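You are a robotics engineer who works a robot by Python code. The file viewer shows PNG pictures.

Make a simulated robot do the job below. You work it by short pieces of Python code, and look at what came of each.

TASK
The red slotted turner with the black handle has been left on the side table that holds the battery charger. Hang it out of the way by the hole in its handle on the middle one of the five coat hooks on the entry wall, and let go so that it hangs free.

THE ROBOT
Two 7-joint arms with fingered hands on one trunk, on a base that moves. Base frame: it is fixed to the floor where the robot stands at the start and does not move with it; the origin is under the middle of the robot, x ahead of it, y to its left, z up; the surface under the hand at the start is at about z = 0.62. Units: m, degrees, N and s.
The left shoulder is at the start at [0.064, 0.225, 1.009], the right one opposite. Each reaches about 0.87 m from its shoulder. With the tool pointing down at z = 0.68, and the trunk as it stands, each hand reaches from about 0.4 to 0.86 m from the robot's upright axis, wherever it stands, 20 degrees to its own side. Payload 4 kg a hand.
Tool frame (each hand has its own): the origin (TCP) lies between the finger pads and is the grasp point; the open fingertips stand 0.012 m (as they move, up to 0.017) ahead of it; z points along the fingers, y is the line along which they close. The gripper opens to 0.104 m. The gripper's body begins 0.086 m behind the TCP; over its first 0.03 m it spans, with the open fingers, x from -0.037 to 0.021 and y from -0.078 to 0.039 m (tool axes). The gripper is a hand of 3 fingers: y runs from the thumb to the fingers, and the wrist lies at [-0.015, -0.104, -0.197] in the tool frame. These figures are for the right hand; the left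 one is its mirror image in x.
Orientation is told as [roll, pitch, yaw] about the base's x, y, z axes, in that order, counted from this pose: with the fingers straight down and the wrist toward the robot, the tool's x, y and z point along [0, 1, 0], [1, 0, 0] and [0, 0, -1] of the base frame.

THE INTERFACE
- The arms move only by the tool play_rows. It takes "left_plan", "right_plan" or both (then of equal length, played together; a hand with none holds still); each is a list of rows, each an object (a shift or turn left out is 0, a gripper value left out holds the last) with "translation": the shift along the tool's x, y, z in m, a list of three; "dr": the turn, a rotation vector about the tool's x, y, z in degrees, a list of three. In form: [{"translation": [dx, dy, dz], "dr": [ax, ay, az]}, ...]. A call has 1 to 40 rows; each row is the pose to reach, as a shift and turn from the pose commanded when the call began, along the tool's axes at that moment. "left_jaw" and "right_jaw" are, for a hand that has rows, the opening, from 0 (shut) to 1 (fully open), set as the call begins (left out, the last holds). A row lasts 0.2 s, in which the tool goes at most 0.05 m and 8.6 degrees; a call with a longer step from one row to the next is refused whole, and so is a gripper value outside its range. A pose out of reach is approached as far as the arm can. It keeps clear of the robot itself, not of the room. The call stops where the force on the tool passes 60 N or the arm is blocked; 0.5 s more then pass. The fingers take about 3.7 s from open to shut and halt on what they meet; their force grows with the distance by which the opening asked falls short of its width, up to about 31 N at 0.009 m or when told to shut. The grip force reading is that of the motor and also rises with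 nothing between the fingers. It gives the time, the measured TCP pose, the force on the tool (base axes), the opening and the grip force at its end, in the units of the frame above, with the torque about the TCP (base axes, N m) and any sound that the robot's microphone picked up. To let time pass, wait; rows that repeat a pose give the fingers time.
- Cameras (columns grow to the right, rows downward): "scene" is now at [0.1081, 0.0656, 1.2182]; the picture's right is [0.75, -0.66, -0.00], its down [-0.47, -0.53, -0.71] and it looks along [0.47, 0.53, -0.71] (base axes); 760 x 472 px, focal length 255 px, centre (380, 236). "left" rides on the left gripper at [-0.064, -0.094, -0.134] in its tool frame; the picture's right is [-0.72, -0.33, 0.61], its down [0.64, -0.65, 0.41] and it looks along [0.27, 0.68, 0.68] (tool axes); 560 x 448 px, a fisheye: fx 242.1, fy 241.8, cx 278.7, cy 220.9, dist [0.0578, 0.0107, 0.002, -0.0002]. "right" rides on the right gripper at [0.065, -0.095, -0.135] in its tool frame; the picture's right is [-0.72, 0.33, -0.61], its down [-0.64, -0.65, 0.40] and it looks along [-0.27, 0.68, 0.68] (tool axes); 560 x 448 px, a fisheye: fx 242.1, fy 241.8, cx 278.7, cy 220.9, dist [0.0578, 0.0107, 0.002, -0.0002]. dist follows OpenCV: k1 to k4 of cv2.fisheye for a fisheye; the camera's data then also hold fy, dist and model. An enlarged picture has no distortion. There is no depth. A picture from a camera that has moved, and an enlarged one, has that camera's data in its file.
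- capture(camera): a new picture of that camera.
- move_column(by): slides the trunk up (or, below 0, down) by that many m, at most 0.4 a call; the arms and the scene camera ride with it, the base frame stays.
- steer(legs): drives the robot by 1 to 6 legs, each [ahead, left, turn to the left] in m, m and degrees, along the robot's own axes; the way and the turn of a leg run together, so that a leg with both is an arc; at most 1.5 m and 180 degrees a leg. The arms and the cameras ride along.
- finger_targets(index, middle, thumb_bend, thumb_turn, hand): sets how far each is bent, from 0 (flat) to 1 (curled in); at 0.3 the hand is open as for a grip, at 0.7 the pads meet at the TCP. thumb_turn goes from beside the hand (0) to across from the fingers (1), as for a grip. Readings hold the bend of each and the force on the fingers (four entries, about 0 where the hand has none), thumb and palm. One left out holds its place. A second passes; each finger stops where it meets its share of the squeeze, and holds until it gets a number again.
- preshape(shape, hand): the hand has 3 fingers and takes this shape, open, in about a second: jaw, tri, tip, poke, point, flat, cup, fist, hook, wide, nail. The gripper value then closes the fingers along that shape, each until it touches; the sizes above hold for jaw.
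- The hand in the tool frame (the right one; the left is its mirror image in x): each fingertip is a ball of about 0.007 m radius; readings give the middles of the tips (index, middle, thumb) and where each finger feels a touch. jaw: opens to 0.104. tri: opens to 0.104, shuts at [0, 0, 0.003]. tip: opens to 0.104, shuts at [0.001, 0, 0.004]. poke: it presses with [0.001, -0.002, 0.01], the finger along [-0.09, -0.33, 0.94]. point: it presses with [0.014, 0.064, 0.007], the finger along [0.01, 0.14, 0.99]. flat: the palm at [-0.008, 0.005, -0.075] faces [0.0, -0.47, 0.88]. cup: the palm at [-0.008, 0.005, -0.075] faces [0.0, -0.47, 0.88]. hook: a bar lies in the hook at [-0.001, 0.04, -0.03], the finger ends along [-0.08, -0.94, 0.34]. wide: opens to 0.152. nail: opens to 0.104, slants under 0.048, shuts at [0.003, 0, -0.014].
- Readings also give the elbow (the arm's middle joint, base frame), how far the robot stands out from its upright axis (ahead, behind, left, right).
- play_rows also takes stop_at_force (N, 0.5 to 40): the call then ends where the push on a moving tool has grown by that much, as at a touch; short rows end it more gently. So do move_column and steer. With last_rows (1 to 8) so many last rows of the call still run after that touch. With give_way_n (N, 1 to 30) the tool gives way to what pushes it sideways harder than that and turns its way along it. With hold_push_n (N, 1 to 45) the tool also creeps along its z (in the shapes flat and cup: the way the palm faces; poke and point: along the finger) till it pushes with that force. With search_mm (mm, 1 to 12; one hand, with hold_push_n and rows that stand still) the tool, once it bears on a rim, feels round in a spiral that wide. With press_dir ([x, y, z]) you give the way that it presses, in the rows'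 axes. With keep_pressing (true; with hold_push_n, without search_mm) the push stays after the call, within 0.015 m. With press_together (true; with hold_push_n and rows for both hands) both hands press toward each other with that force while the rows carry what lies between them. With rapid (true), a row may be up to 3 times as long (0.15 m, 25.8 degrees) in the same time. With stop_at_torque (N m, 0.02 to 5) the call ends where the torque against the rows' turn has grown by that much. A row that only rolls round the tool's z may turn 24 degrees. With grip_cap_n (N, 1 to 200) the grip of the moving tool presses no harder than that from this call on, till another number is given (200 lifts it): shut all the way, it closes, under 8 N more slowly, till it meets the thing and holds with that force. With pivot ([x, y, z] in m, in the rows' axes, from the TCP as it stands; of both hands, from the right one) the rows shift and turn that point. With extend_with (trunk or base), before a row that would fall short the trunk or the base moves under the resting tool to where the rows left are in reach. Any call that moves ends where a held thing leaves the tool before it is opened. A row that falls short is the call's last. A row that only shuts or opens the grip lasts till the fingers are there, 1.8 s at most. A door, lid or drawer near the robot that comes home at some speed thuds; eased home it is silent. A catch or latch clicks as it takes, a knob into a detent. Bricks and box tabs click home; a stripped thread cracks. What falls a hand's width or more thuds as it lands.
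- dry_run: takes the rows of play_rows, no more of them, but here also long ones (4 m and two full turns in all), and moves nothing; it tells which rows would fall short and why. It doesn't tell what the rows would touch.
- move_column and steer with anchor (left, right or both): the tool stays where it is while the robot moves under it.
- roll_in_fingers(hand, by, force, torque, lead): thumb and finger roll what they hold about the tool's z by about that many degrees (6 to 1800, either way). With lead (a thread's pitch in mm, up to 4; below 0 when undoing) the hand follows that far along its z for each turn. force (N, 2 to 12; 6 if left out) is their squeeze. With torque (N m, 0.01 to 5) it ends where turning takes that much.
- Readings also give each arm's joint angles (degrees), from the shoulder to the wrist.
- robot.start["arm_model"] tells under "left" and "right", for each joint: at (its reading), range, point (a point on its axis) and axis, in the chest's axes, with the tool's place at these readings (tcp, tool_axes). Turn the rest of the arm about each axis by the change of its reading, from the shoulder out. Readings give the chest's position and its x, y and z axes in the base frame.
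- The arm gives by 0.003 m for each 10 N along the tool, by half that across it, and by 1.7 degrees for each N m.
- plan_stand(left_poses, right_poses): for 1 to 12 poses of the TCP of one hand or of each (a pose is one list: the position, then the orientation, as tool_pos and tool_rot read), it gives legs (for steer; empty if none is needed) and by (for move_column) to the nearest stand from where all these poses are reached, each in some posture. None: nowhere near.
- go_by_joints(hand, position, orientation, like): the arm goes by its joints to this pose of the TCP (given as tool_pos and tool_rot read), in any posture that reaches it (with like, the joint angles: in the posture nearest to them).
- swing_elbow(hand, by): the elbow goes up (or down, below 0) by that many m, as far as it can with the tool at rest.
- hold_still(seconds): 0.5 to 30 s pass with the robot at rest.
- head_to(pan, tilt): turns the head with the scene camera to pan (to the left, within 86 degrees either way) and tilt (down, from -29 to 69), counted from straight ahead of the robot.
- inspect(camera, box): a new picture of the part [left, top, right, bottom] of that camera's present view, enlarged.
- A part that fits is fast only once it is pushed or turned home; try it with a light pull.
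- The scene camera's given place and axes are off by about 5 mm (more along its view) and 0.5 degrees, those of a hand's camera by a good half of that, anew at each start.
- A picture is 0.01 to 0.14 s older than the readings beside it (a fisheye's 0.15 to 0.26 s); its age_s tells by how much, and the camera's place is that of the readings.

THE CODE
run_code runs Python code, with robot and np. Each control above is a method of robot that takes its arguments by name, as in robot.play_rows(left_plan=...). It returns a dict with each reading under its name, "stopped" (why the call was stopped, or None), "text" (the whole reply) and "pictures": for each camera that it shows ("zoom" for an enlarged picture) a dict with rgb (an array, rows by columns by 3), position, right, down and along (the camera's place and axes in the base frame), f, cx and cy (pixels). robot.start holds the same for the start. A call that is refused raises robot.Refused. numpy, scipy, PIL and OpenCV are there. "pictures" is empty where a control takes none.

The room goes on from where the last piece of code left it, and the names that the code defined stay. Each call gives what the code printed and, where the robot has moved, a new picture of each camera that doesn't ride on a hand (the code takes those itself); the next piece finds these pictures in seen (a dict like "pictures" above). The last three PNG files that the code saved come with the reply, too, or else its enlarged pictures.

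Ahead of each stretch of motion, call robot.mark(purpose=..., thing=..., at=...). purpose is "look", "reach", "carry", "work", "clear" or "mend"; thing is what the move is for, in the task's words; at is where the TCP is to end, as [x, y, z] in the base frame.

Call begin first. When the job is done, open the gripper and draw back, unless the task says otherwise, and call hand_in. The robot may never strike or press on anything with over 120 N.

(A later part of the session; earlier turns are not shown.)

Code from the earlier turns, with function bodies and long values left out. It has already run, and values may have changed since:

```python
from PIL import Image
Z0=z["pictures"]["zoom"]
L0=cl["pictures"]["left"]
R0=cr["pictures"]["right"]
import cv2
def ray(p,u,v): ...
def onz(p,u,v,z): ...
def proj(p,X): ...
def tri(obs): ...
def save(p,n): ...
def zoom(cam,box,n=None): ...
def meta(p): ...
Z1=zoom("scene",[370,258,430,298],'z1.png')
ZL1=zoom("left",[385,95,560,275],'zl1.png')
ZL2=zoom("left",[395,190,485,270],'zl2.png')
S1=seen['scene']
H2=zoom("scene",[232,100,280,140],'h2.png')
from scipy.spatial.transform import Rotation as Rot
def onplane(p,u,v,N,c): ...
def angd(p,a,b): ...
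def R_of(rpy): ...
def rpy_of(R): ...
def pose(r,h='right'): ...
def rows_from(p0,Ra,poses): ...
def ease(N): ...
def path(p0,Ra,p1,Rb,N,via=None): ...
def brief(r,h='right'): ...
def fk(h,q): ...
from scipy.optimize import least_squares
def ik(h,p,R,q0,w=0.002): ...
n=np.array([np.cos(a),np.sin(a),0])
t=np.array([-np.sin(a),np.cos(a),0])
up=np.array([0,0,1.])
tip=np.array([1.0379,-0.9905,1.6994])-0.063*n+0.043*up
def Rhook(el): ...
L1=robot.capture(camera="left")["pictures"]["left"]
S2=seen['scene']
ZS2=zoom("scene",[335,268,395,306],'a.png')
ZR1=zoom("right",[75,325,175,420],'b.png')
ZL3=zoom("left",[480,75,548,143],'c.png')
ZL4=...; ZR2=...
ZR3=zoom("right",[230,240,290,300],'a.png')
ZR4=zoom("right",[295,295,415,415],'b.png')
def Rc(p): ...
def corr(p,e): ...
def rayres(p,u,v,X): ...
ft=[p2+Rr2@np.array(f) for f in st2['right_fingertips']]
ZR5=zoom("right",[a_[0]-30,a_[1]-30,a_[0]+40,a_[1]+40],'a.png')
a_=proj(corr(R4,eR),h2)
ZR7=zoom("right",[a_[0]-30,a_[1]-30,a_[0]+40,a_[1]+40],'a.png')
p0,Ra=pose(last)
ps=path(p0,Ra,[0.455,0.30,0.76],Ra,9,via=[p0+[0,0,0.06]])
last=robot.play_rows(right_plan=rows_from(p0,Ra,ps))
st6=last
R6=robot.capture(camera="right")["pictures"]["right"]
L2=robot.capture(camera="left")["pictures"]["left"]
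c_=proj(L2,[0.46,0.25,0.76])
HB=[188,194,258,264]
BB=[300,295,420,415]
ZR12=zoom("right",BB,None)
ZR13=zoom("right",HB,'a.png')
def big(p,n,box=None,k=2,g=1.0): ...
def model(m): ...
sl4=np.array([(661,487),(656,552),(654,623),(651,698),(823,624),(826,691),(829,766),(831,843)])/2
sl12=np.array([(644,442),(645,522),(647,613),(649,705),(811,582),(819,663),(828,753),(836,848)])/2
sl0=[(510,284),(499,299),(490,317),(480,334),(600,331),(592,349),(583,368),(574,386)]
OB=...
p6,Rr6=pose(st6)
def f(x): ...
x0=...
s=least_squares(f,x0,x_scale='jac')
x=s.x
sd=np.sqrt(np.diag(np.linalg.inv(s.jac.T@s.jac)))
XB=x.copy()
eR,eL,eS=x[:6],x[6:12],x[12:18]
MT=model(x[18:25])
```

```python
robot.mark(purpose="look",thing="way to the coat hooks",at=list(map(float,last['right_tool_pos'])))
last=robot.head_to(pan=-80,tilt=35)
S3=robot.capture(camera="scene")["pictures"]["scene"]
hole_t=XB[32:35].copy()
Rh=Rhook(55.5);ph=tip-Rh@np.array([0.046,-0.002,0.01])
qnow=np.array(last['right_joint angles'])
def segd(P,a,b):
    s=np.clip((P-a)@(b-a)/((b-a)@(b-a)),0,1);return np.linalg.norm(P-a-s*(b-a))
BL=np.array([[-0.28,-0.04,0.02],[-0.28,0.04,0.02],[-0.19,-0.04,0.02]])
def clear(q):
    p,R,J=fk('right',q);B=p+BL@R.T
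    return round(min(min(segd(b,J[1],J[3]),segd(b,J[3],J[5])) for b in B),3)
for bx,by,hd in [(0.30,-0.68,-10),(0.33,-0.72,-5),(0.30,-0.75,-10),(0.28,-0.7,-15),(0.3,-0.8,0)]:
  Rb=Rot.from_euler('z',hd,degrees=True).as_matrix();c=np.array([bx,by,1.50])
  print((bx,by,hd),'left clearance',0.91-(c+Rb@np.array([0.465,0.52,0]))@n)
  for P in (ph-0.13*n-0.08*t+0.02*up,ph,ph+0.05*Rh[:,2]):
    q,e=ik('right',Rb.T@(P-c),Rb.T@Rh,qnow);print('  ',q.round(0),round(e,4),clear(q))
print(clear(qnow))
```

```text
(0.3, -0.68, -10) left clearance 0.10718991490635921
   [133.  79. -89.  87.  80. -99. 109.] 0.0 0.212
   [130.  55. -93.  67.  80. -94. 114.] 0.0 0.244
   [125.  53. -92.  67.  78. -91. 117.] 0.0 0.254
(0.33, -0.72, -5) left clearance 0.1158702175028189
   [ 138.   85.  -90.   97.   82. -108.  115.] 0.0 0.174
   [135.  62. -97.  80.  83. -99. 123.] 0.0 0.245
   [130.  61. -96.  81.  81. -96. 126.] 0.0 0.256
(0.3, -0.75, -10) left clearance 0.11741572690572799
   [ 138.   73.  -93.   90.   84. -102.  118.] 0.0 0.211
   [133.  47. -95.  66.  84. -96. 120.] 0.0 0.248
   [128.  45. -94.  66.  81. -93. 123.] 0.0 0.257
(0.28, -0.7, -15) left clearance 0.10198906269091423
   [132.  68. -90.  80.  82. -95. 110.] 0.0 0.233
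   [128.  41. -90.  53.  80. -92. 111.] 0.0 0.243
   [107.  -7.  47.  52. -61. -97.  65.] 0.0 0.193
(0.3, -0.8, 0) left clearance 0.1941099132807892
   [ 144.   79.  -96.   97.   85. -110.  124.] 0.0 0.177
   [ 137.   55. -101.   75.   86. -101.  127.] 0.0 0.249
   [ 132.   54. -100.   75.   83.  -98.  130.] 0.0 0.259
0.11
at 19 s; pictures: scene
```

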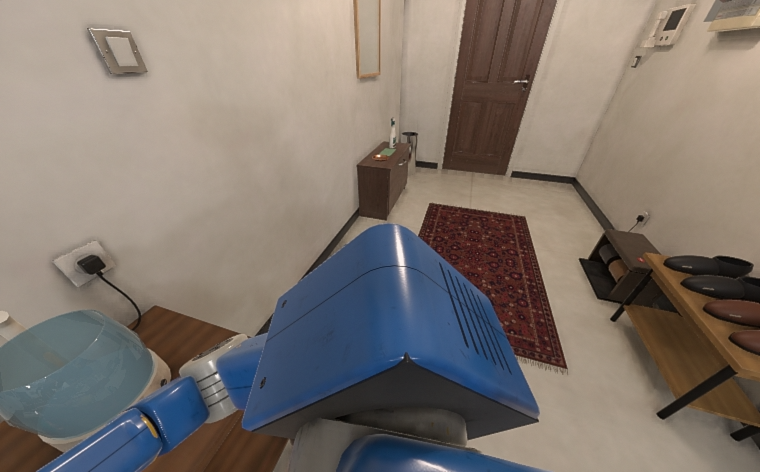

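```python
X,e=tri([(corr(S1,eS),34.5,236),(corr(S3,eS),121.5,52)]);print('switch',X,e,X@n)
X,e=tri([(corr(S2,eS),555,157),(corr(S3,eS),90,264),(corr(ZL1,eL),220,140)]);print('plug',X,e,X@n)
def floormap(p):
    xs=np.linspace(1.1,-0.7,450);ys=np.linspace(0.6,-1.4,500)
    G=np.stack(list(np.meshgrid(xs,ys,indexing='ij'))+[np.zeros((450,500))],-1).reshape(-1,3)-p['position']
    c=G@Rc(p);ok=c[:,2]>0.05;uv=c[:,:2]/np.maximum(c[:,2:],0.05)
    if p.get('model')=='fisheye':
        K=np.array([[p['f'],0,p['cx']],[0,p['fy'],p['cy']],[0,0,1.]]);uv=cv2.fisheye.distortPoints(uv[None].copy(),K,np.array(p['dist'],float))[0]
    else: uv=uv*p['f']+[p['cx'],p['cy']]
    uv[~ok]=-10;uv=uv.reshape(450,500,2).astype(np.float32)
    im=cv2.remap(np.ascontiguousarray(p['rgb']),uv[...,0],uv[...,1],cv2.INTER_LINEAR)
    for bx,by,hd in [(-0.02,0.15,15.8),(0.06,-0.53,0),(0.32,-0.70,-7)]:
        Rb=Rot.from_euler('z',hd,degrees=True).as_matrix()
        C=np.array([Rb@np.array([sx*0.31,sy*0.3,0])+[bx,by,0] for sx,sy in [(1,1),(1,-1),(-1,-1),(-1,1)]])
        cv2.polylines(im,[np.c_[(0.6-C[:,1])*250,(1.1-C[:,0])*250].astype(np.int32)],True,(0,255,0),1)
    return im
Image.fromarray(np.vstack([np.hstack([floormap(S2),floormap(S3),floormap(R0)]),np.hstack([floormap(R6),floormap(L0),floormap(L1)])])).save('a.png')
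Rb=Rot.from_euler('z',-7,degrees=True).as_matrix();c=np.array([0.32,-0.70,1.51])
Ppre=ph-0.13*n-0.08*t+0.02*up
prel=Rb.T@(Ppre-c);Rrel=Rb.T@Rh
qc,e=ik('right',prel,Rrel,qnow);print(qc,prel)
for s_ in np.linspace(0,1,9):
    q=qnow+(qc-qnow)*s_;p,R,J=fk('right',q);print(p,rpy_of(R),clear(q),p+R@BL[0],J[3])
```

```text
switch [ 0.9673 -0.356   1.2413] [0.0, 0.0] 0.9048902890411564
plug [ 0.901  -0.0535  0.8257] [0.0016, 0.0016, 0.0003] 0.8835284598478746
[ 134.8796   84.4036  -88.8397   95.3053   80.5407 -103.8841  113.38  ] [ 0.5416 -0.3427  0.2346]
[ 0.4965  0.0226 -0.2485] [-0.5201 -0.3467 -9.3875] 0.11 [ 0.4115 -0.2473 -0.2662] [ 0.3391 -0.2616 -0.1841]
[ 0.5362 -0.0115 -0.2179] [ -5.031   -5.1618 -11.629 ] 0.118 [ 0.4402 -0.2783 -0.2169] [ 0.3718 -0.2896 -0.1209]
[ 0.5746 -0.0539 -0.1724] [ -7.6984  -9.9305 -16.4409] 0.129 [ 0.4546 -0.3106 -0.1618] [ 0.3885 -0.3153 -0.0511]
[ 0.6056 -0.1018 -0.1121] [ -7.5225 -14.4638 -23.7911] 0.142 [ 0.4533 -0.3409 -0.1058] [ 0.3876 -0.3393  0.02  ]
[ 0.6238 -0.1526 -0.0407] [ -3.798  -17.9831 -33.54  ] 0.156 [ 0.4373 -0.3658 -0.0544] [ 0.3696 -0.3625  0.0866]
[ 0.6256 -0.2038  0.036 ] [  3.4999 -19.2246 -45.1215] 0.172 [ 0.4104 -0.3821 -0.0121] [ 0.3365 -0.3856  0.1436]
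[ 0.6107 -0.2536  0.1112] [ 13.3615 -16.9011 -57.1304] 0.185 [ 0.3783 -0.3874  0.0191] [ 0.292  -0.4089  0.1866]
[ 0.5813 -0.3003  0.1788] [ 24.1043 -10.381  -67.5363] 0.192 [ 0.3468 -0.3806  0.0412] [ 0.241  -0.4326  0.2126]
[ 0.5417 -0.3427  0.2346] [ 34.5012   0.0001 -74.5982] 0.193 [ 0.3195 -0.3625  0.0595] [ 0.1892 -0.4563  0.2203]
at 19 s; pictures: a.png
```

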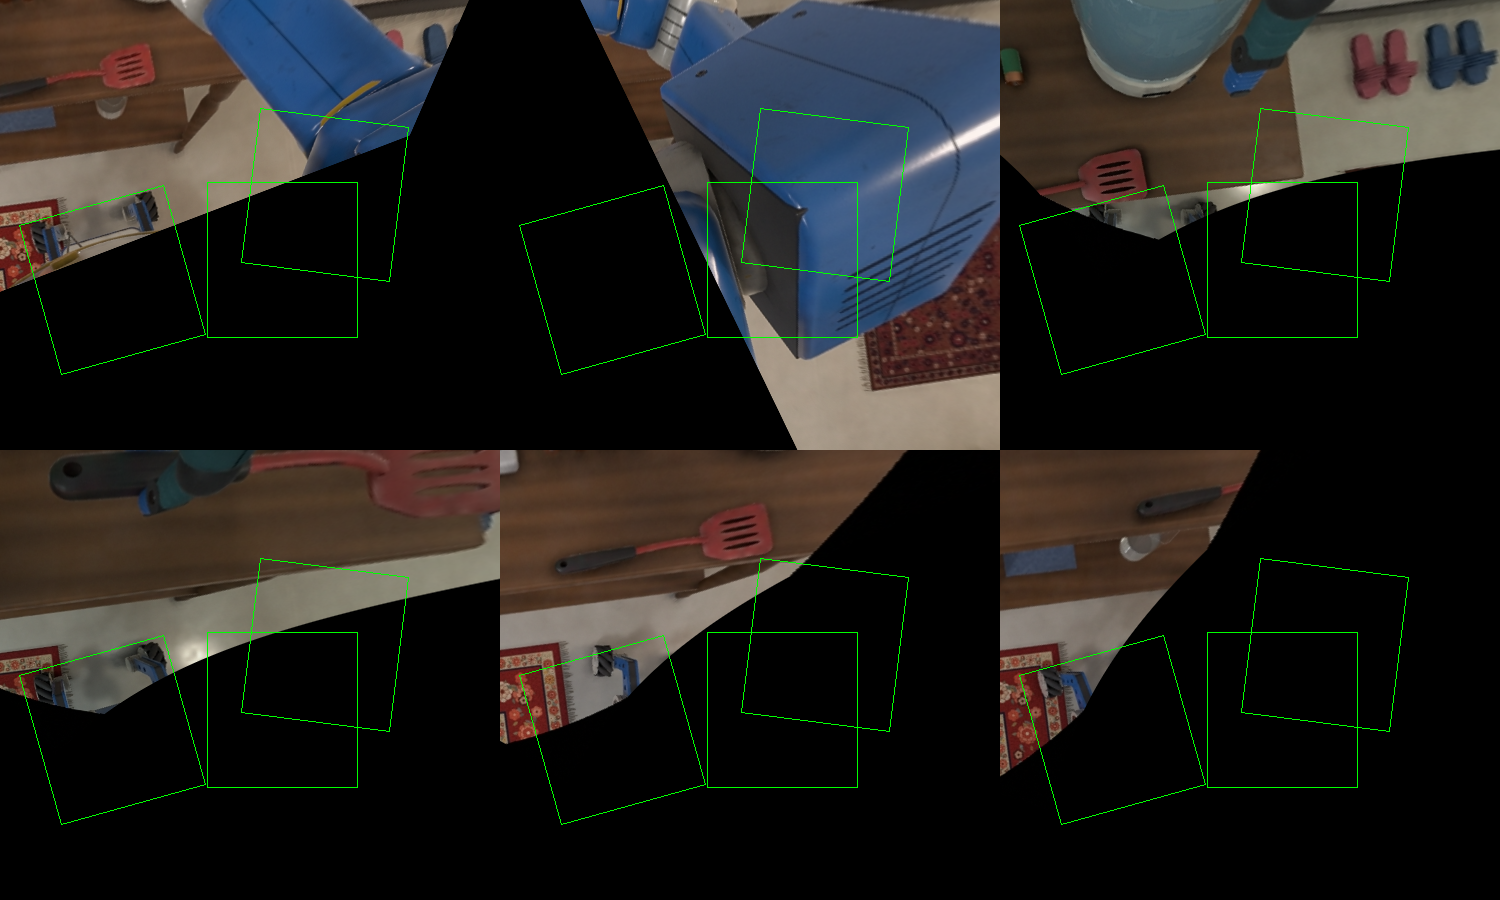

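```python
robot.mark(purpose="carry",thing="red slotted turner",at=[float(v) for v in Ppre])
last=robot.move_column(by=0.12);print(last['stopped'])
cp=np.array(last['chest position']);CA=np.array(last['chest axes']).T
P=cp+CA@prel;Rw=CA@Rrel;U,_,V=np.linalg.svd(Rw);Rw=U@V
last=robot.go_by_joints(hand="right",position=[float(v) for v in P],orientation=[float(v) for v in rpy_of(Rw)],like=[float(v) for v in qc])
brief(last);print(last.get('right_touch'),last['stands out'],last['left_tool_pos'])
R7=robot.capture(camera="right")["pictures"]["right"];save(R7,'b.png')
ZR14=zoom("right",HB,'a.png')
S4=robot.capture(camera="scene")["pictures"]["scene"]
Image.fromarray(np.hstack([floormap(R7),floormap(S4)])).save('c.png')
```

```text
None
stopped None
clock 25.2
right_tool_pos [0.6006, -0.0455, 1.3578]
right_tool_rot [34.6, 0.7, -58.6]
right_force [-0.1, 0.6, 0.1]
right_moment [0.04, -0.02, -0.03]
right_gripper_width 0.0156
right_grip_force 22.2
right_finger forces [12.7, 8.3, 0.0, 0.0, 21.1, 0.1]
right_fingertips [[0.0069, 0.014, 0.0042], [-0.0109, 0.0148, 0.0037], [-0.0011, -0.0191, 0.0029]]
right_joint angles [137.7, 84.7, -92.4, 95.4, 81.6, -102.6, 113.3]
right_elbow [0.2825, -0.2363, 1.3519]
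robot x, y, heading [-0.0211, 0.1501, 15.7]
chest position [-0.0166, 0.1364, 1.1286]
[[0.0068, 0.0098, 0.0039], [-0.0114, 0.0098, 0.0047], [-0.0009, -0.0144, 0.0028]] [0.567, 0.344, 0.58, 0.546] [0.2149, 0.728, 0.9986]
at 25 s; pictures: scene, b.png, a.png, c.png
```

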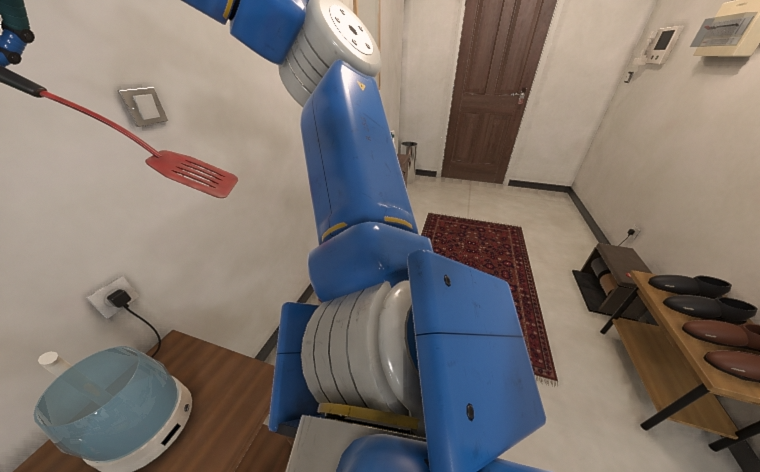

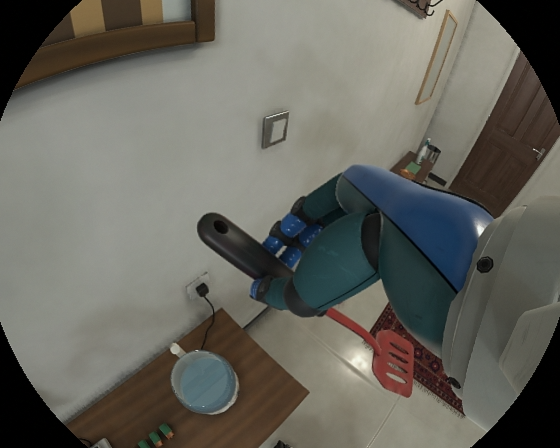

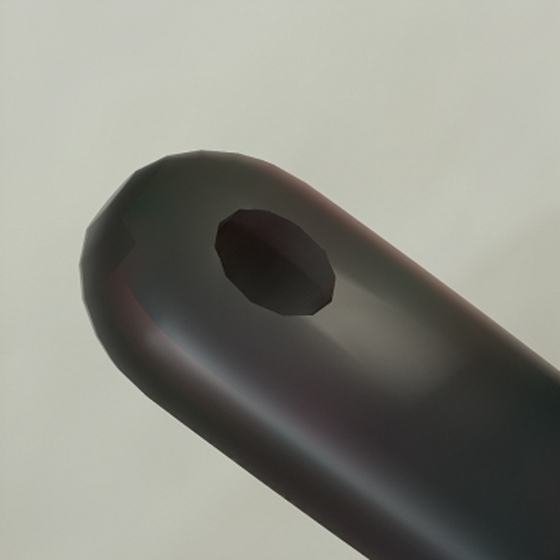

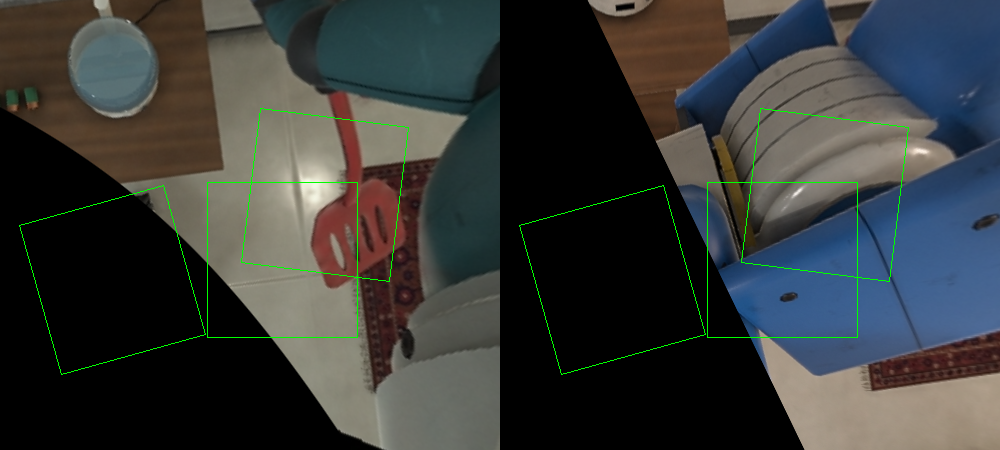

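```python
print('frame',onplane(R7,215,42,n,0.89))
def leg(a,b):
    th=np.radians(b[2]-a[2]);h=np.radians(a[2])+th/2
    d=np.array(b[:2])-np.array(a[:2]);k=np.sinc(th/2/np.pi)
    return [float((d[0]*np.cos(h)+d[1]*np.sin(h))/k),float((-d[0]*np.sin(h)+d[1]*np.cos(h))/k),float(b[2]-a[2])]
A=last['robot x, y, heading'];W=(0.07,-0.48,0);B=(0.32,-0.58,-5)
Rb=Rot.from_euler('z',B[2],degrees=True).as_matrix();c=np.array([B[0],B[1],1.50])
for P in (ph-0.03*Rh[:,2],ph+0.05*Rh[:,2]):
    q,e=ik('right',Rb.T@(P-c),Rb.T@Rh,qc);print('  ',q.round(0),round(e,4),clear(q))
legs=[leg(A,W),leg(W,B)];print(legs)
last=robot.steer(legs=legs);brief(last);print(last['chest axes'],last['left_tool_pos'])
last=robot.head_to(pan=-25,tilt=0)
S5=robot.capture(camera="scene")["pictures"]["scene"]
R8=robot.capture(camera="right")["pictures"]["right"];save(R8,'b.png');st8=last
u=proj(S5,tip);print(u,proj(R8,tip))
ZS5=zoom("scene",[u[0]-70,max(0,u[1]-20),u[0]+50,max(0,u[1]-20)+75],'a.png')
```

```text
frame [ 0.9254 -0.1746  1.4627]
   [129.  73. -90.  72.  76. -96. 104.] 0.0 0.223
   [120.  72. -88.  75.  73. -91. 110.] 0.0 0.246
[[0.004200304980892813, -0.6386339216999776, -15.7], [0.25420464808309157, -0.08902822215627772, -5.0]]
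stopped None
clock 30.9
right_tool_pos [0.8346, -0.9789, 1.3581]
right_tool_rot [34.8, 0.6, -79.7]
right_force [0.0, 0.3, -0.8]
right_moment [0.0, -0.07, -0.04]
right_gripper_width 0.0159
right_grip_force 22.0
right_finger forces [14.3, 6.0, 0.1, 0.0, 20.3, 0.0]
right_fingertips [[0.005, 0.0139, 0.0042], [-0.0109, 0.0148, 0.0037], [0.0005, -0.0193, 0.0034]]
right_joint angles [137.3, 86.6, -92.5, 95.3, 81.4, -101.6, 111.9]
right_elbow [0.4639, -1.0497, 1.3427]
robot x, y, heading [0.3246, -0.5736, -5.3]
chest position [0.3272, -0.5753, 1.1262]
[[0.9959, -0.0901, -0.0011], [0.0901, 0.9959, -0.0004], [0.0011, 0.0003, 1.0]] [0.7551, -0.1192, 0.9948]
[405.4545 101.7215] [381.6642 607.5327]
at 33 s; pictures: scene, b.png, a.png
```

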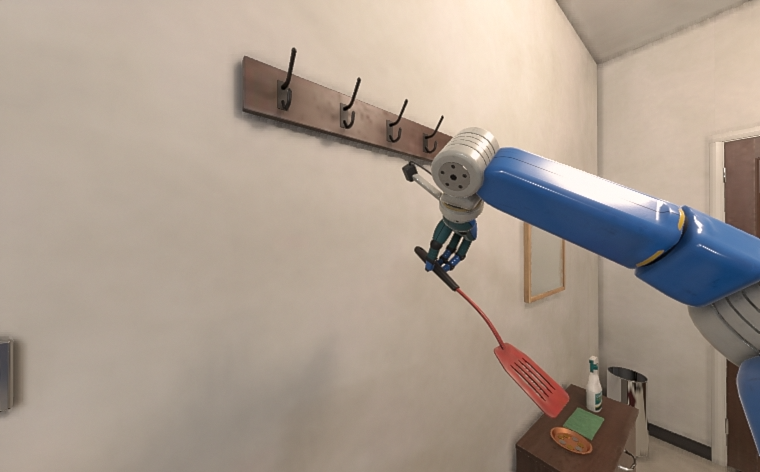

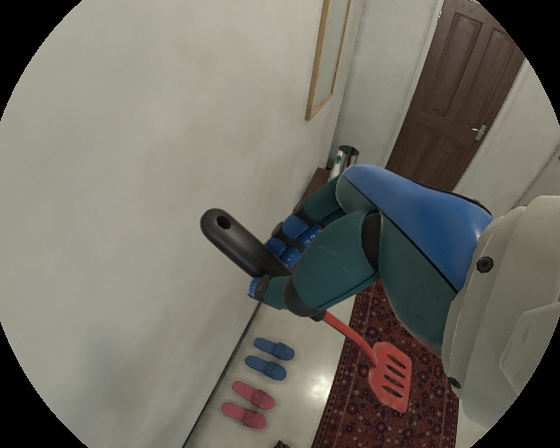

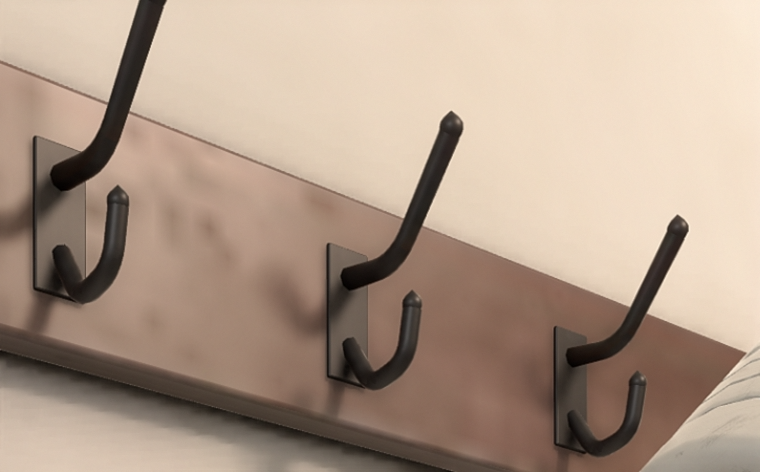

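```python
ZS5b=zoom("scene",[362,95,438,145]);ZS5c=zoom("scene",[395,238,485,296])
print(tri([(corr(ZS5,eS),451.5,125),(corr(H2,eS),428,120)]))
robot.mark(purpose="carry",thing="red slotted turner",at=[0.835,-0.979,1.74])
last=robot.move_column(by=0.385);brief(last);st9=last;print(last['trunk travel left (down, up)'])
S6=robot.capture(camera="scene")["pictures"]["scene"]
R9=robot.capture(camera="right")["pictures"]["right"];save(R9,'a.png')
u=proj(R9,tip+0.03*n-0.04*up);print(u)
ZR15=zoom("right",[u[0]-50,u[1]-50,u[0]+50,u[1]+50],'b.png')
u=proj(S6,tip+0.03*n-0.04*up);print(u)
ZS6=zoom("scene",[u[0]-35,u[1]-32,u[0]+75,u[1]+36],'c.png')
```

```text
(array([ 0.9651, -1.0007,  1.7455]), [0.001, 0.001])
stopped None
clock 37.9
right_tool_pos [0.8389, -0.9802, 1.7401]
right_tool_rot [34.7, 0.6, -79.5]
right_force [-0.9, 0.4, -0.7]
right_moment [0.0, -0.08, -0.01]
right_gripper_width 0.0155
right_grip_force 21.8
right_finger forces [13.4, 6.6, 0.0, 0.0, 20.0, 0.0]
right_fingertips [[0.0062, 0.0139, 0.0034], [-0.0109, 0.0148, 0.0037], [0.0003, -0.0186, 0.003]]
right_joint angles [137.5, 86.7, -92.9, 95.4, 81.5, -101.5, 112.0]
right_elbow [0.4645, -1.0507, 1.7282]
robot x, y, heading [0.3245, -0.5735, -5.3]
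chest position [0.3287, -0.5764, 1.5102]
[-0.927, 0.013]
[153.7009 206.4575]
[397.3259 271.6949]
at 38 s; pictures: scene, a.png, b.png, c.png
```

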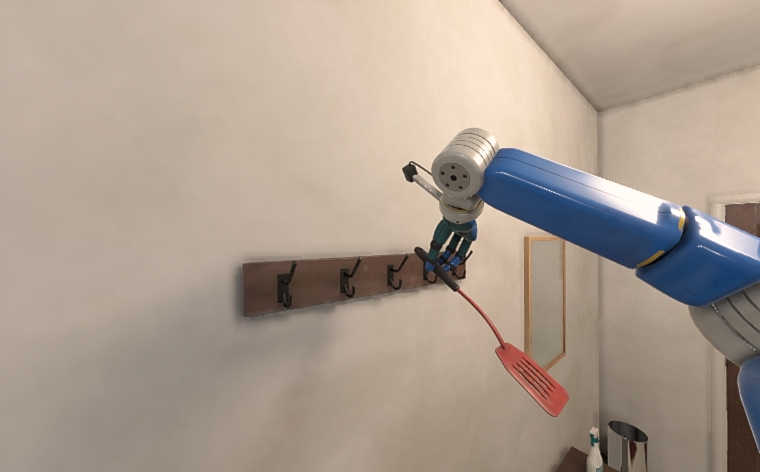

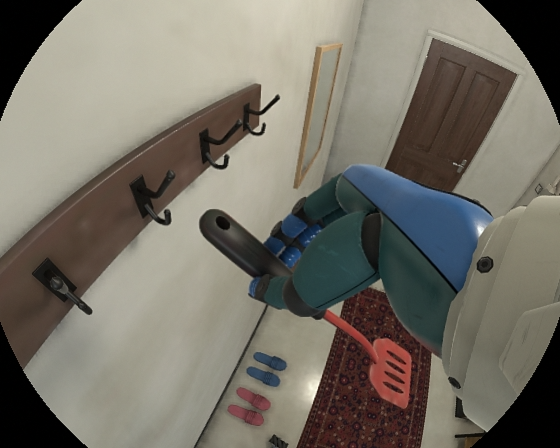

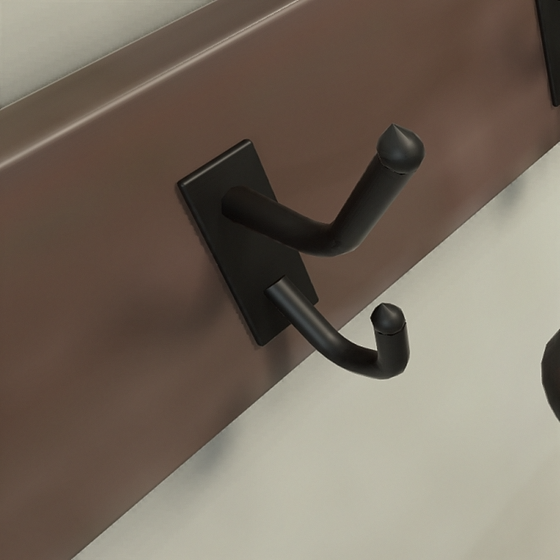

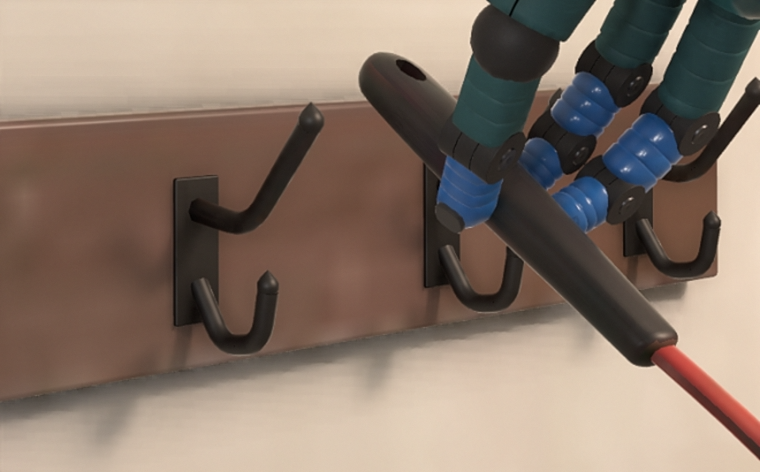

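```python
ZR16=zoom("right",HB);ZR17=zoom("right",BB);ZR18=zoom("right",[195,80,290,175]);ZR19=zoom("right",[25,250,100,325])
ZS7=zoom("scene",[270,250,380,318]);ZS8=zoom("scene",[470,335,600,420]);ZS9=zoom("scene",[380,240,460,292])
Image.fromarray(np.vstack([np.hstack([ZR16['rgb'],ZR17['rgb']]),np.hstack([ZR18['rgb'],ZR19['rgb']])])).point(lambda v:min(255,int(v*1.4))).save('a.png')
Image.fromarray(np.vstack([ZS7['rgb'],ZS8['rgb']])).save('b.png')
big(ZS9,'c.png',g=1.4)
```

```text
at 38 s; pictures: a.png, b.png, c.png
```

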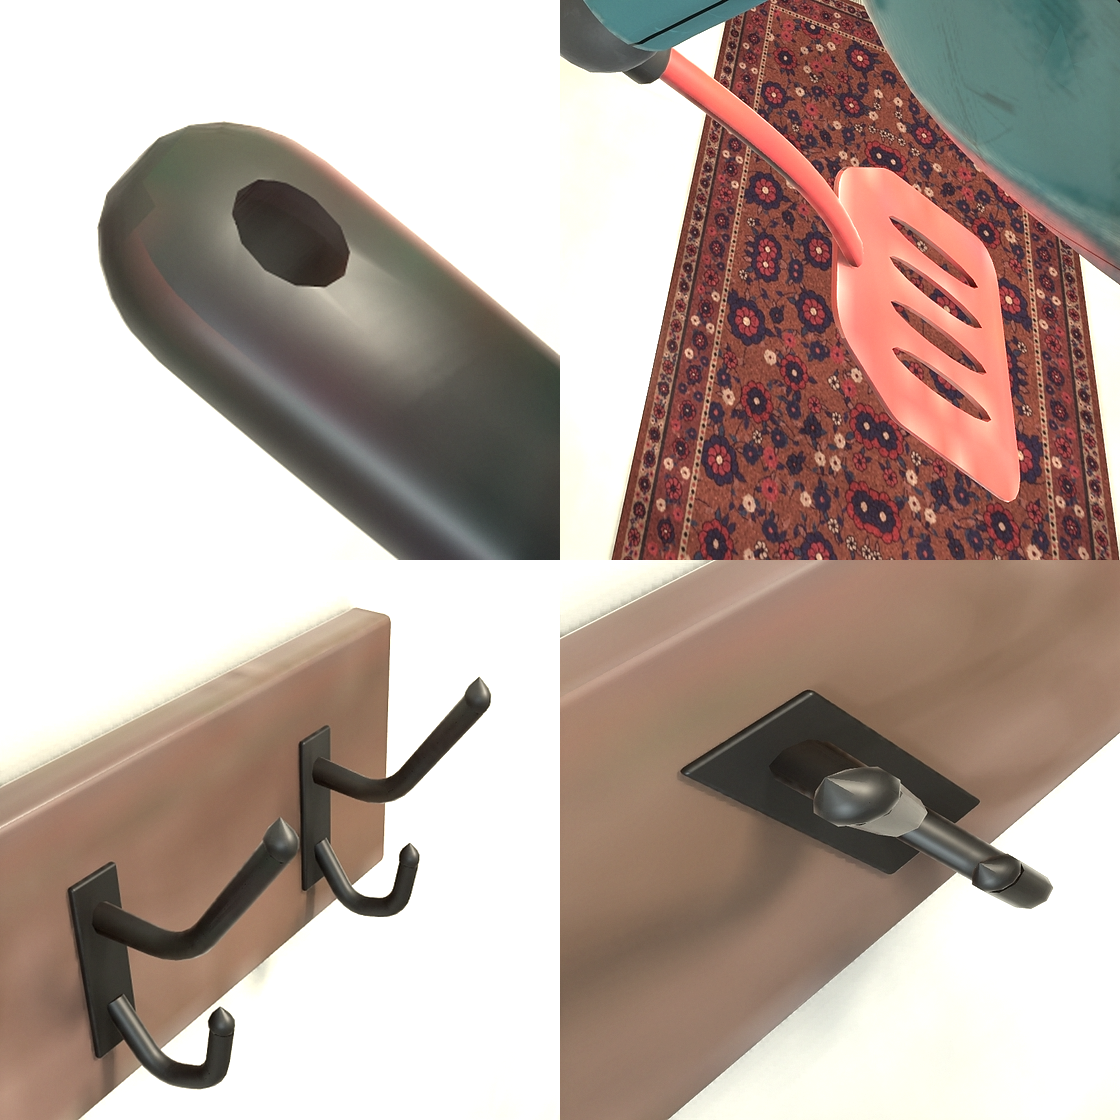

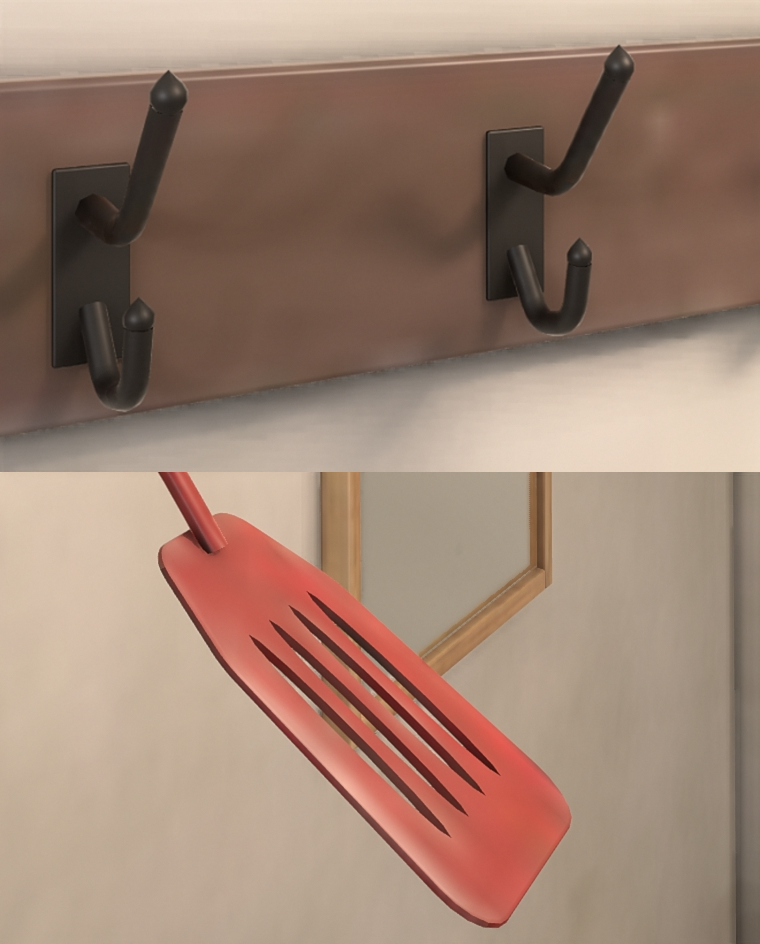

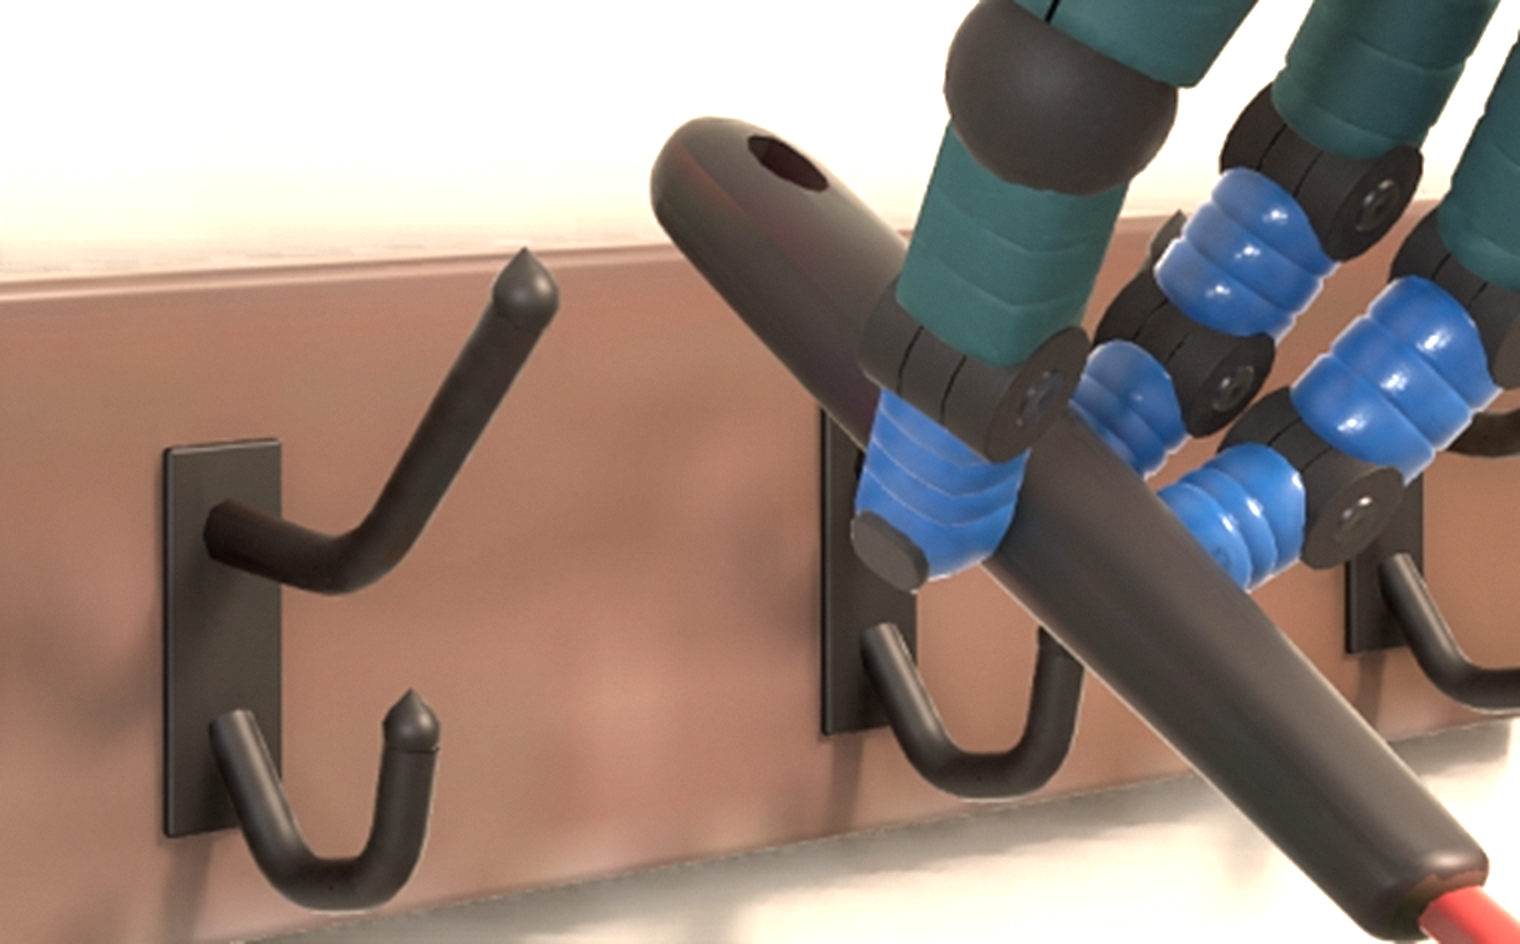

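```python
UP=[(ZS7,'S',1,168,70),(ZS7,'S',2,619,44),(ZR19,'R',2,267,217),(ZS9,'S',3,262.5,123.5),(ZR15,'R',3,392,124),(ZR18,'R',4,279,257),(ZS9,'S',4,590.5,105),(ZR18,'R',5,480,117),(ZS6,'S',5,756,77)]
LO=[(ZS7,'S',1,140,297),(ZS7,'S',2,580,237),(ZR19,'R',2,416,305),(ZS9,'S',3,206,344),(ZR15,'R',3,385,303),(ZR18,'R',4,221,447),(ZR18,'R',5,409,283),(ZS6,'S',5,712,210)]
TO=[(ZR16,'R',0,291,233,.0002),(ZS9,'S',0,394.2,82,.0002),(ZR17,'R',1,107,65,.002),(ZS6,'S',1,665,355,.002)]
TO+=[(ZR17,'R',2+i,*q,.0006) for i,q in enumerate([(331,218),(331,257),(332,302),(333,348),(417,287),(421,327),(425,372),(430,420)])]
TO+=[(ZS8,'S',2+i,*q,.0008) for i,q in enumerate([(309,121),(289,133),(270,147),(250,162),(499,303),(484,323),(468,343),(450,364)])]
p9,Rr9=pose(st9)
def f(x):
    E={'R':x[:6],'S':x[6:12]};A=x[12:15];st=x[15:18];J=x[18:21];h=p9+Rr9@x[21:24];Rin=Rot.from_rotvec(x[24:27]).as_matrix();R=Rr9@Rin
    out=[(x[:3]-eR[:3])/0.001,(x[3:6]-eR[3:])/0.003,(x[6:9]-eS[:3])/0.003,(x[9:12]-eS[3:])/0.005]
    for p,c,k,u,v in UP: out.append(rayres(corr(p,E[c]),u,v,A+st*(3-k))/0.0003)
    for p,c,k,u,v in LO: out.append(rayres(corr(p,E[c]),u,v,J+st*(3-k))/0.0003)
    for p,c,k,u,v,sg in TO: out.append(rayres(corr(p,E[c]),u,v,h+R@MT[k]*x[27])/sg)
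    g=x[21:24]+Rin@np.array([-0.048,0,0.007])
    out.append([st[2]/0.0005,(x[27]-1)/0.005,(g[1]+0.002)/0.0007,(g[2]-0.003)/0.001])
    return np.concatenate(out)
s=least_squares(f,np.r_[eR,eS,tip,0.14*t,tip+[0.02,0,-0.06],XB[32:38],1],x_scale='jac');x=s.x;XC=x.copy()
print(s.cost,x[:6],x[6:12],'apex',x[12:15],'step',x[15:18],np.linalg.norm(x[15:18]),np.degrees(np.arctan2(-x[15],x[16])),'J',x[18:21],'hand',x[21:24],np.degrees(x[24:27]),x[27],sep='\n')
eR2,eS2=x[:6],x[6:12];apex=x[12:15]
t=x[15:18]*[1,1,0];t/=np.linalg.norm(t);n=np.cross(t,up)
print('J lateral',(x[18:21]-apex)@t)
def prof(p,e,q):
    X=onplane(corr(p,e),*q,t,apex@t)-apex;return np.array([-(X@n),X[2]])*1000
for q in [(525,296),(511,335),(460,421),(396,527),(375,553),(340,565),(280,549),(222,530),(412,730),(405,830),(340,885)]: print(q,prof(ZS9,eS2,np.array(q)/2))
for q in [(401,150),(384,182),(348,235),(325,240),(235,205)]: print(q,prof(ZR15,eR2,q))
def width(p,e,X,axis,a1,a2,b1,b2):
    # distance of X from the two silhouette planes
    P=corr(p,e);o=P['position'];w=0
    for m,k in ((a1,a2),(b1,b2)):
        N=np.cross(ray(P,*m)[1],ray(P,*k)[1]);N/=np.linalg.norm(N);w+=abs((X-o)@N)
    return w
Xm=apex+0.012*n-0.023*up
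print('rod',width(ZS9,eS2,Xm,None,(490/2,310/2),(368/2,515/2),(540/2,340/2),(410/2,556/2)))
print('knob',angd(ZS9,(491/2,296/2),(560/2,296/2))*np.linalg.norm(apex-ZS9['position']))
R=Rr9@Rot.from_rotvec(x[24:27]).as_matrix();h=p9+Rr9@x[21:24]
for q in [(233,212),(239,189),(263,179),(298,187),(331,212),(349,248),(344,273),(326,286),(299,286),(269,272),(243,241)]:
    v=R.T@(onplane(corr(ZR16,eR2),*q,R[:,2],h@R[:,2])-h);print(q,v*1000,np.linalg.norm(v)*1000)
big(ZR15,'a.png',box=(160,100,440,400),k=3,g=2.2)
```

```text
12.731882977240755
[ 0.0002  0.0007 -0.0006  0.0005  0.0031 -0.0025]
[ 0.0018 -0.0041  0.0031  0.0035  0.0047 -0.0017]
apex
[ 0.9734 -1.0083  1.7571]
step
[-0.0185  0.1391 -0.0002]
0.1402827685127662
7.569607861534885
J
[ 0.9959 -1.0056  1.694 ]
hand
[ 0.0486 -0.0022 -0.0072]
[-0.0778  4.2536 -0.0009]
1.0001595933042198
J lateral -0.00019406588087980589
(525, 296) [ 0.0282 -6.7118]
(511, 335) [ -2.6942 -12.2248]
(460, 421) [-12.8011 -24.8576]
(396, 527) [-25.8496 -40.8954]
(375, 553) [-30.2277 -45.0274]
(340, 565) [-37.6471 -47.5384]
(280, 549) [-50.7014 -46.6461]
(222, 530) [-63.7144 -45.2367]
(412, 730) [-22.4155 -69.0121]
(405, 830) [-23.8045 -83.2507]
(340, 885) [-37.4538 -93.2131]
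(401, 150) [-0.034  -6.8512]
(384, 182) [ -8.16  -18.461]
(348, 235) [-26.065  -41.2208]
(325, 240) [-34.9668 -46.4035]
(235, 205) [-63.4239 -46.1197]
rod 0.007938728847457267
knob 0.009400621831274728
(233, 212) [ 4.9806 -2.449  -0.    ] 5.550095592875374
(239, 189) [ 5.77   -0.2777  0.    ] 5.776722922776274
(263, 179) [ 4.6941  2.1863 -0.    ] 5.178302592425491
(298, 187) [ 1.8866  4.0757 -0.    ] 4.491140259324048
(331, 212) [-1.7427  4.4843 -0.    ] 4.811060567732376
(349, 248) [-4.8985  2.8961 -0.    ] 5.690556207372388
(344, 273) [-5.8017  0.5329  0.    ] 5.8261128413823124
(326, 286) [-5.1517 -1.7606 -0.    ] 5.444286038242342
(299, 286) [-3.2361 -3.6185 -0.    ] 4.854474036447524
(269, 272) [-0.4633 -4.5755  0.    ] 4.598939490377321
(243, 241) [ 2.8451 -3.9722 -0.    ] 4.886021209865141
at 38 s; pictures: a.png
```

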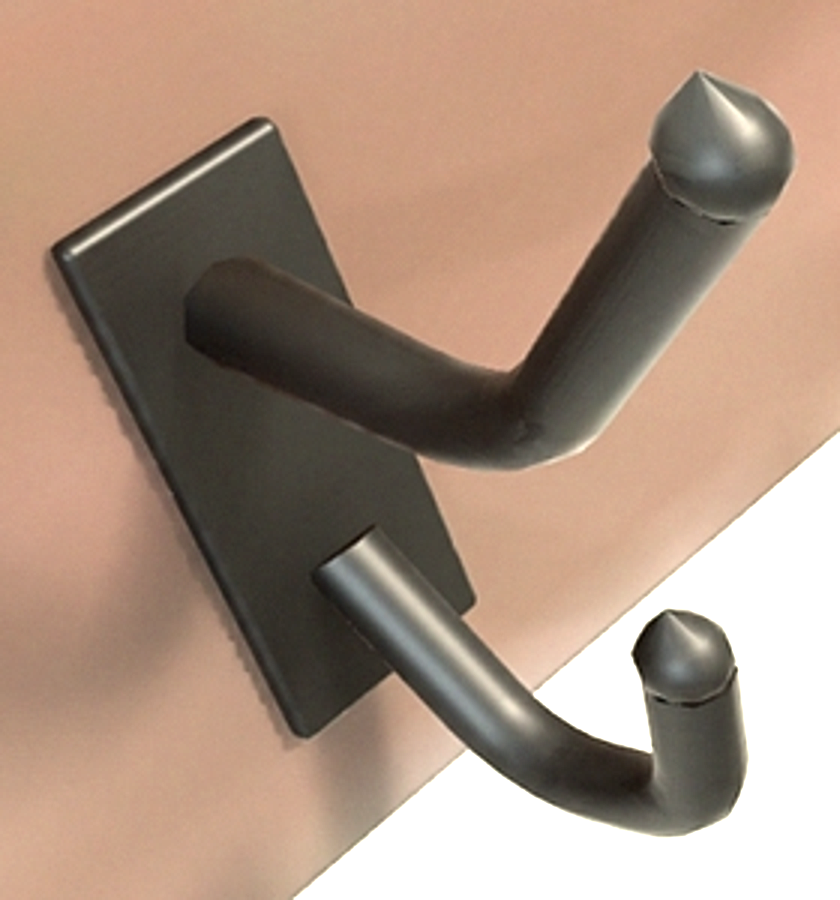

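```python
EL=51.5
dax=n*np.cos(np.radians(EL))-up*np.sin(np.radians(EL))
K=apex-0.008*up
hole_t=XC[21:24].copy()
Rh=Rhook(EL+1.0)
print(Rh@Rot.from_rotvec([0,np.radians(1),0]).as_matrix()[:,2],dax)
Pt=K-0.038*dax-Rh@hole_t
p0,Ra=pose(last)
ps=path(p0,Ra,Pt,Rh,11,via=[Pt-0.025*dax])
d=robot.dry_run(right_plan=rows_from(p0,Ra,ps+[(Pt+0.07*dax,Rh)]));print(d['text'])
robot.mark(purpose="carry",thing="red slotted turner onto the middle coat hook",at=[float(v) for v in Pt+0.06*dax])
last=robot.play_rows(right_plan=rows_from(p0,Ra,ps));brief(last);st10=last;print(Pt,rpy_of(Rh))
RB=[180,195,270,285];SB=[378,228,438,292]
def look():
    zr=zoom("right",RB);zs=zoom("scene",[380,236,440,274]);zb=zoom("right",BB)
    big(zr,'a.png',g=1.6);big(zs,'b.png',g=1.6,k=2);save(zb,'c.png');return zr,zs,zb
A1=look()
p_,R_=pose(last)
for z,e in ((A1[0],eR2),(A1[1],eS2)): print(2*proj(corr(z,e),apex),2*proj(corr(z,e),p_+R_@hole_t))
```

```text
[ 0.6171  0.082  -0.7826] [ 0.6171  0.082  -0.7826]
every row is in reach
right fingertips at the last pose, as now bent (base frame): [[0.965, -1.028, 1.693], [0.952, -1.029, 1.682], [0.956, -0.997, 1.69]]
stopped None
clock 41.2
right_tool_pos [0.9127, -1.0216, 1.7463]
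right_tool_rot [37.5, -0.2, -82.6]
right_force [0.4, -0.4, -1.2]
right_moment [0.02, -0.05, -0.01]
right_gripper_width 0.0156
right_grip_force 22.1
right_finger forces [13.8, 6.9, 0.1, 0.0, 20.9, 0.1]
right_fingertips [[0.0062, 0.0139, 0.0034], [-0.0109, 0.0148, 0.0037], [0.0003, -0.0186, 0.003]]
right_joint angles [130.7, 79.1, -93.2, 79.5, 75.7, -93.2, 108.2]
right_elbow [0.5069, -1.0303, 1.7316]
robot x, y, heading [0.3246, -0.5735, -5.3]
chest position [0.3287, -0.5765, 1.5102]
[ 0.9164 -1.0181  1.7436] [ 37.5      0.     -82.4304]
[212.4396 534.4524] [592.753  344.6077]
[686.1362 437.0726] [909.3743 198.6117]
at 41 s; pictures: scene, a.png, b.png, c.png
```

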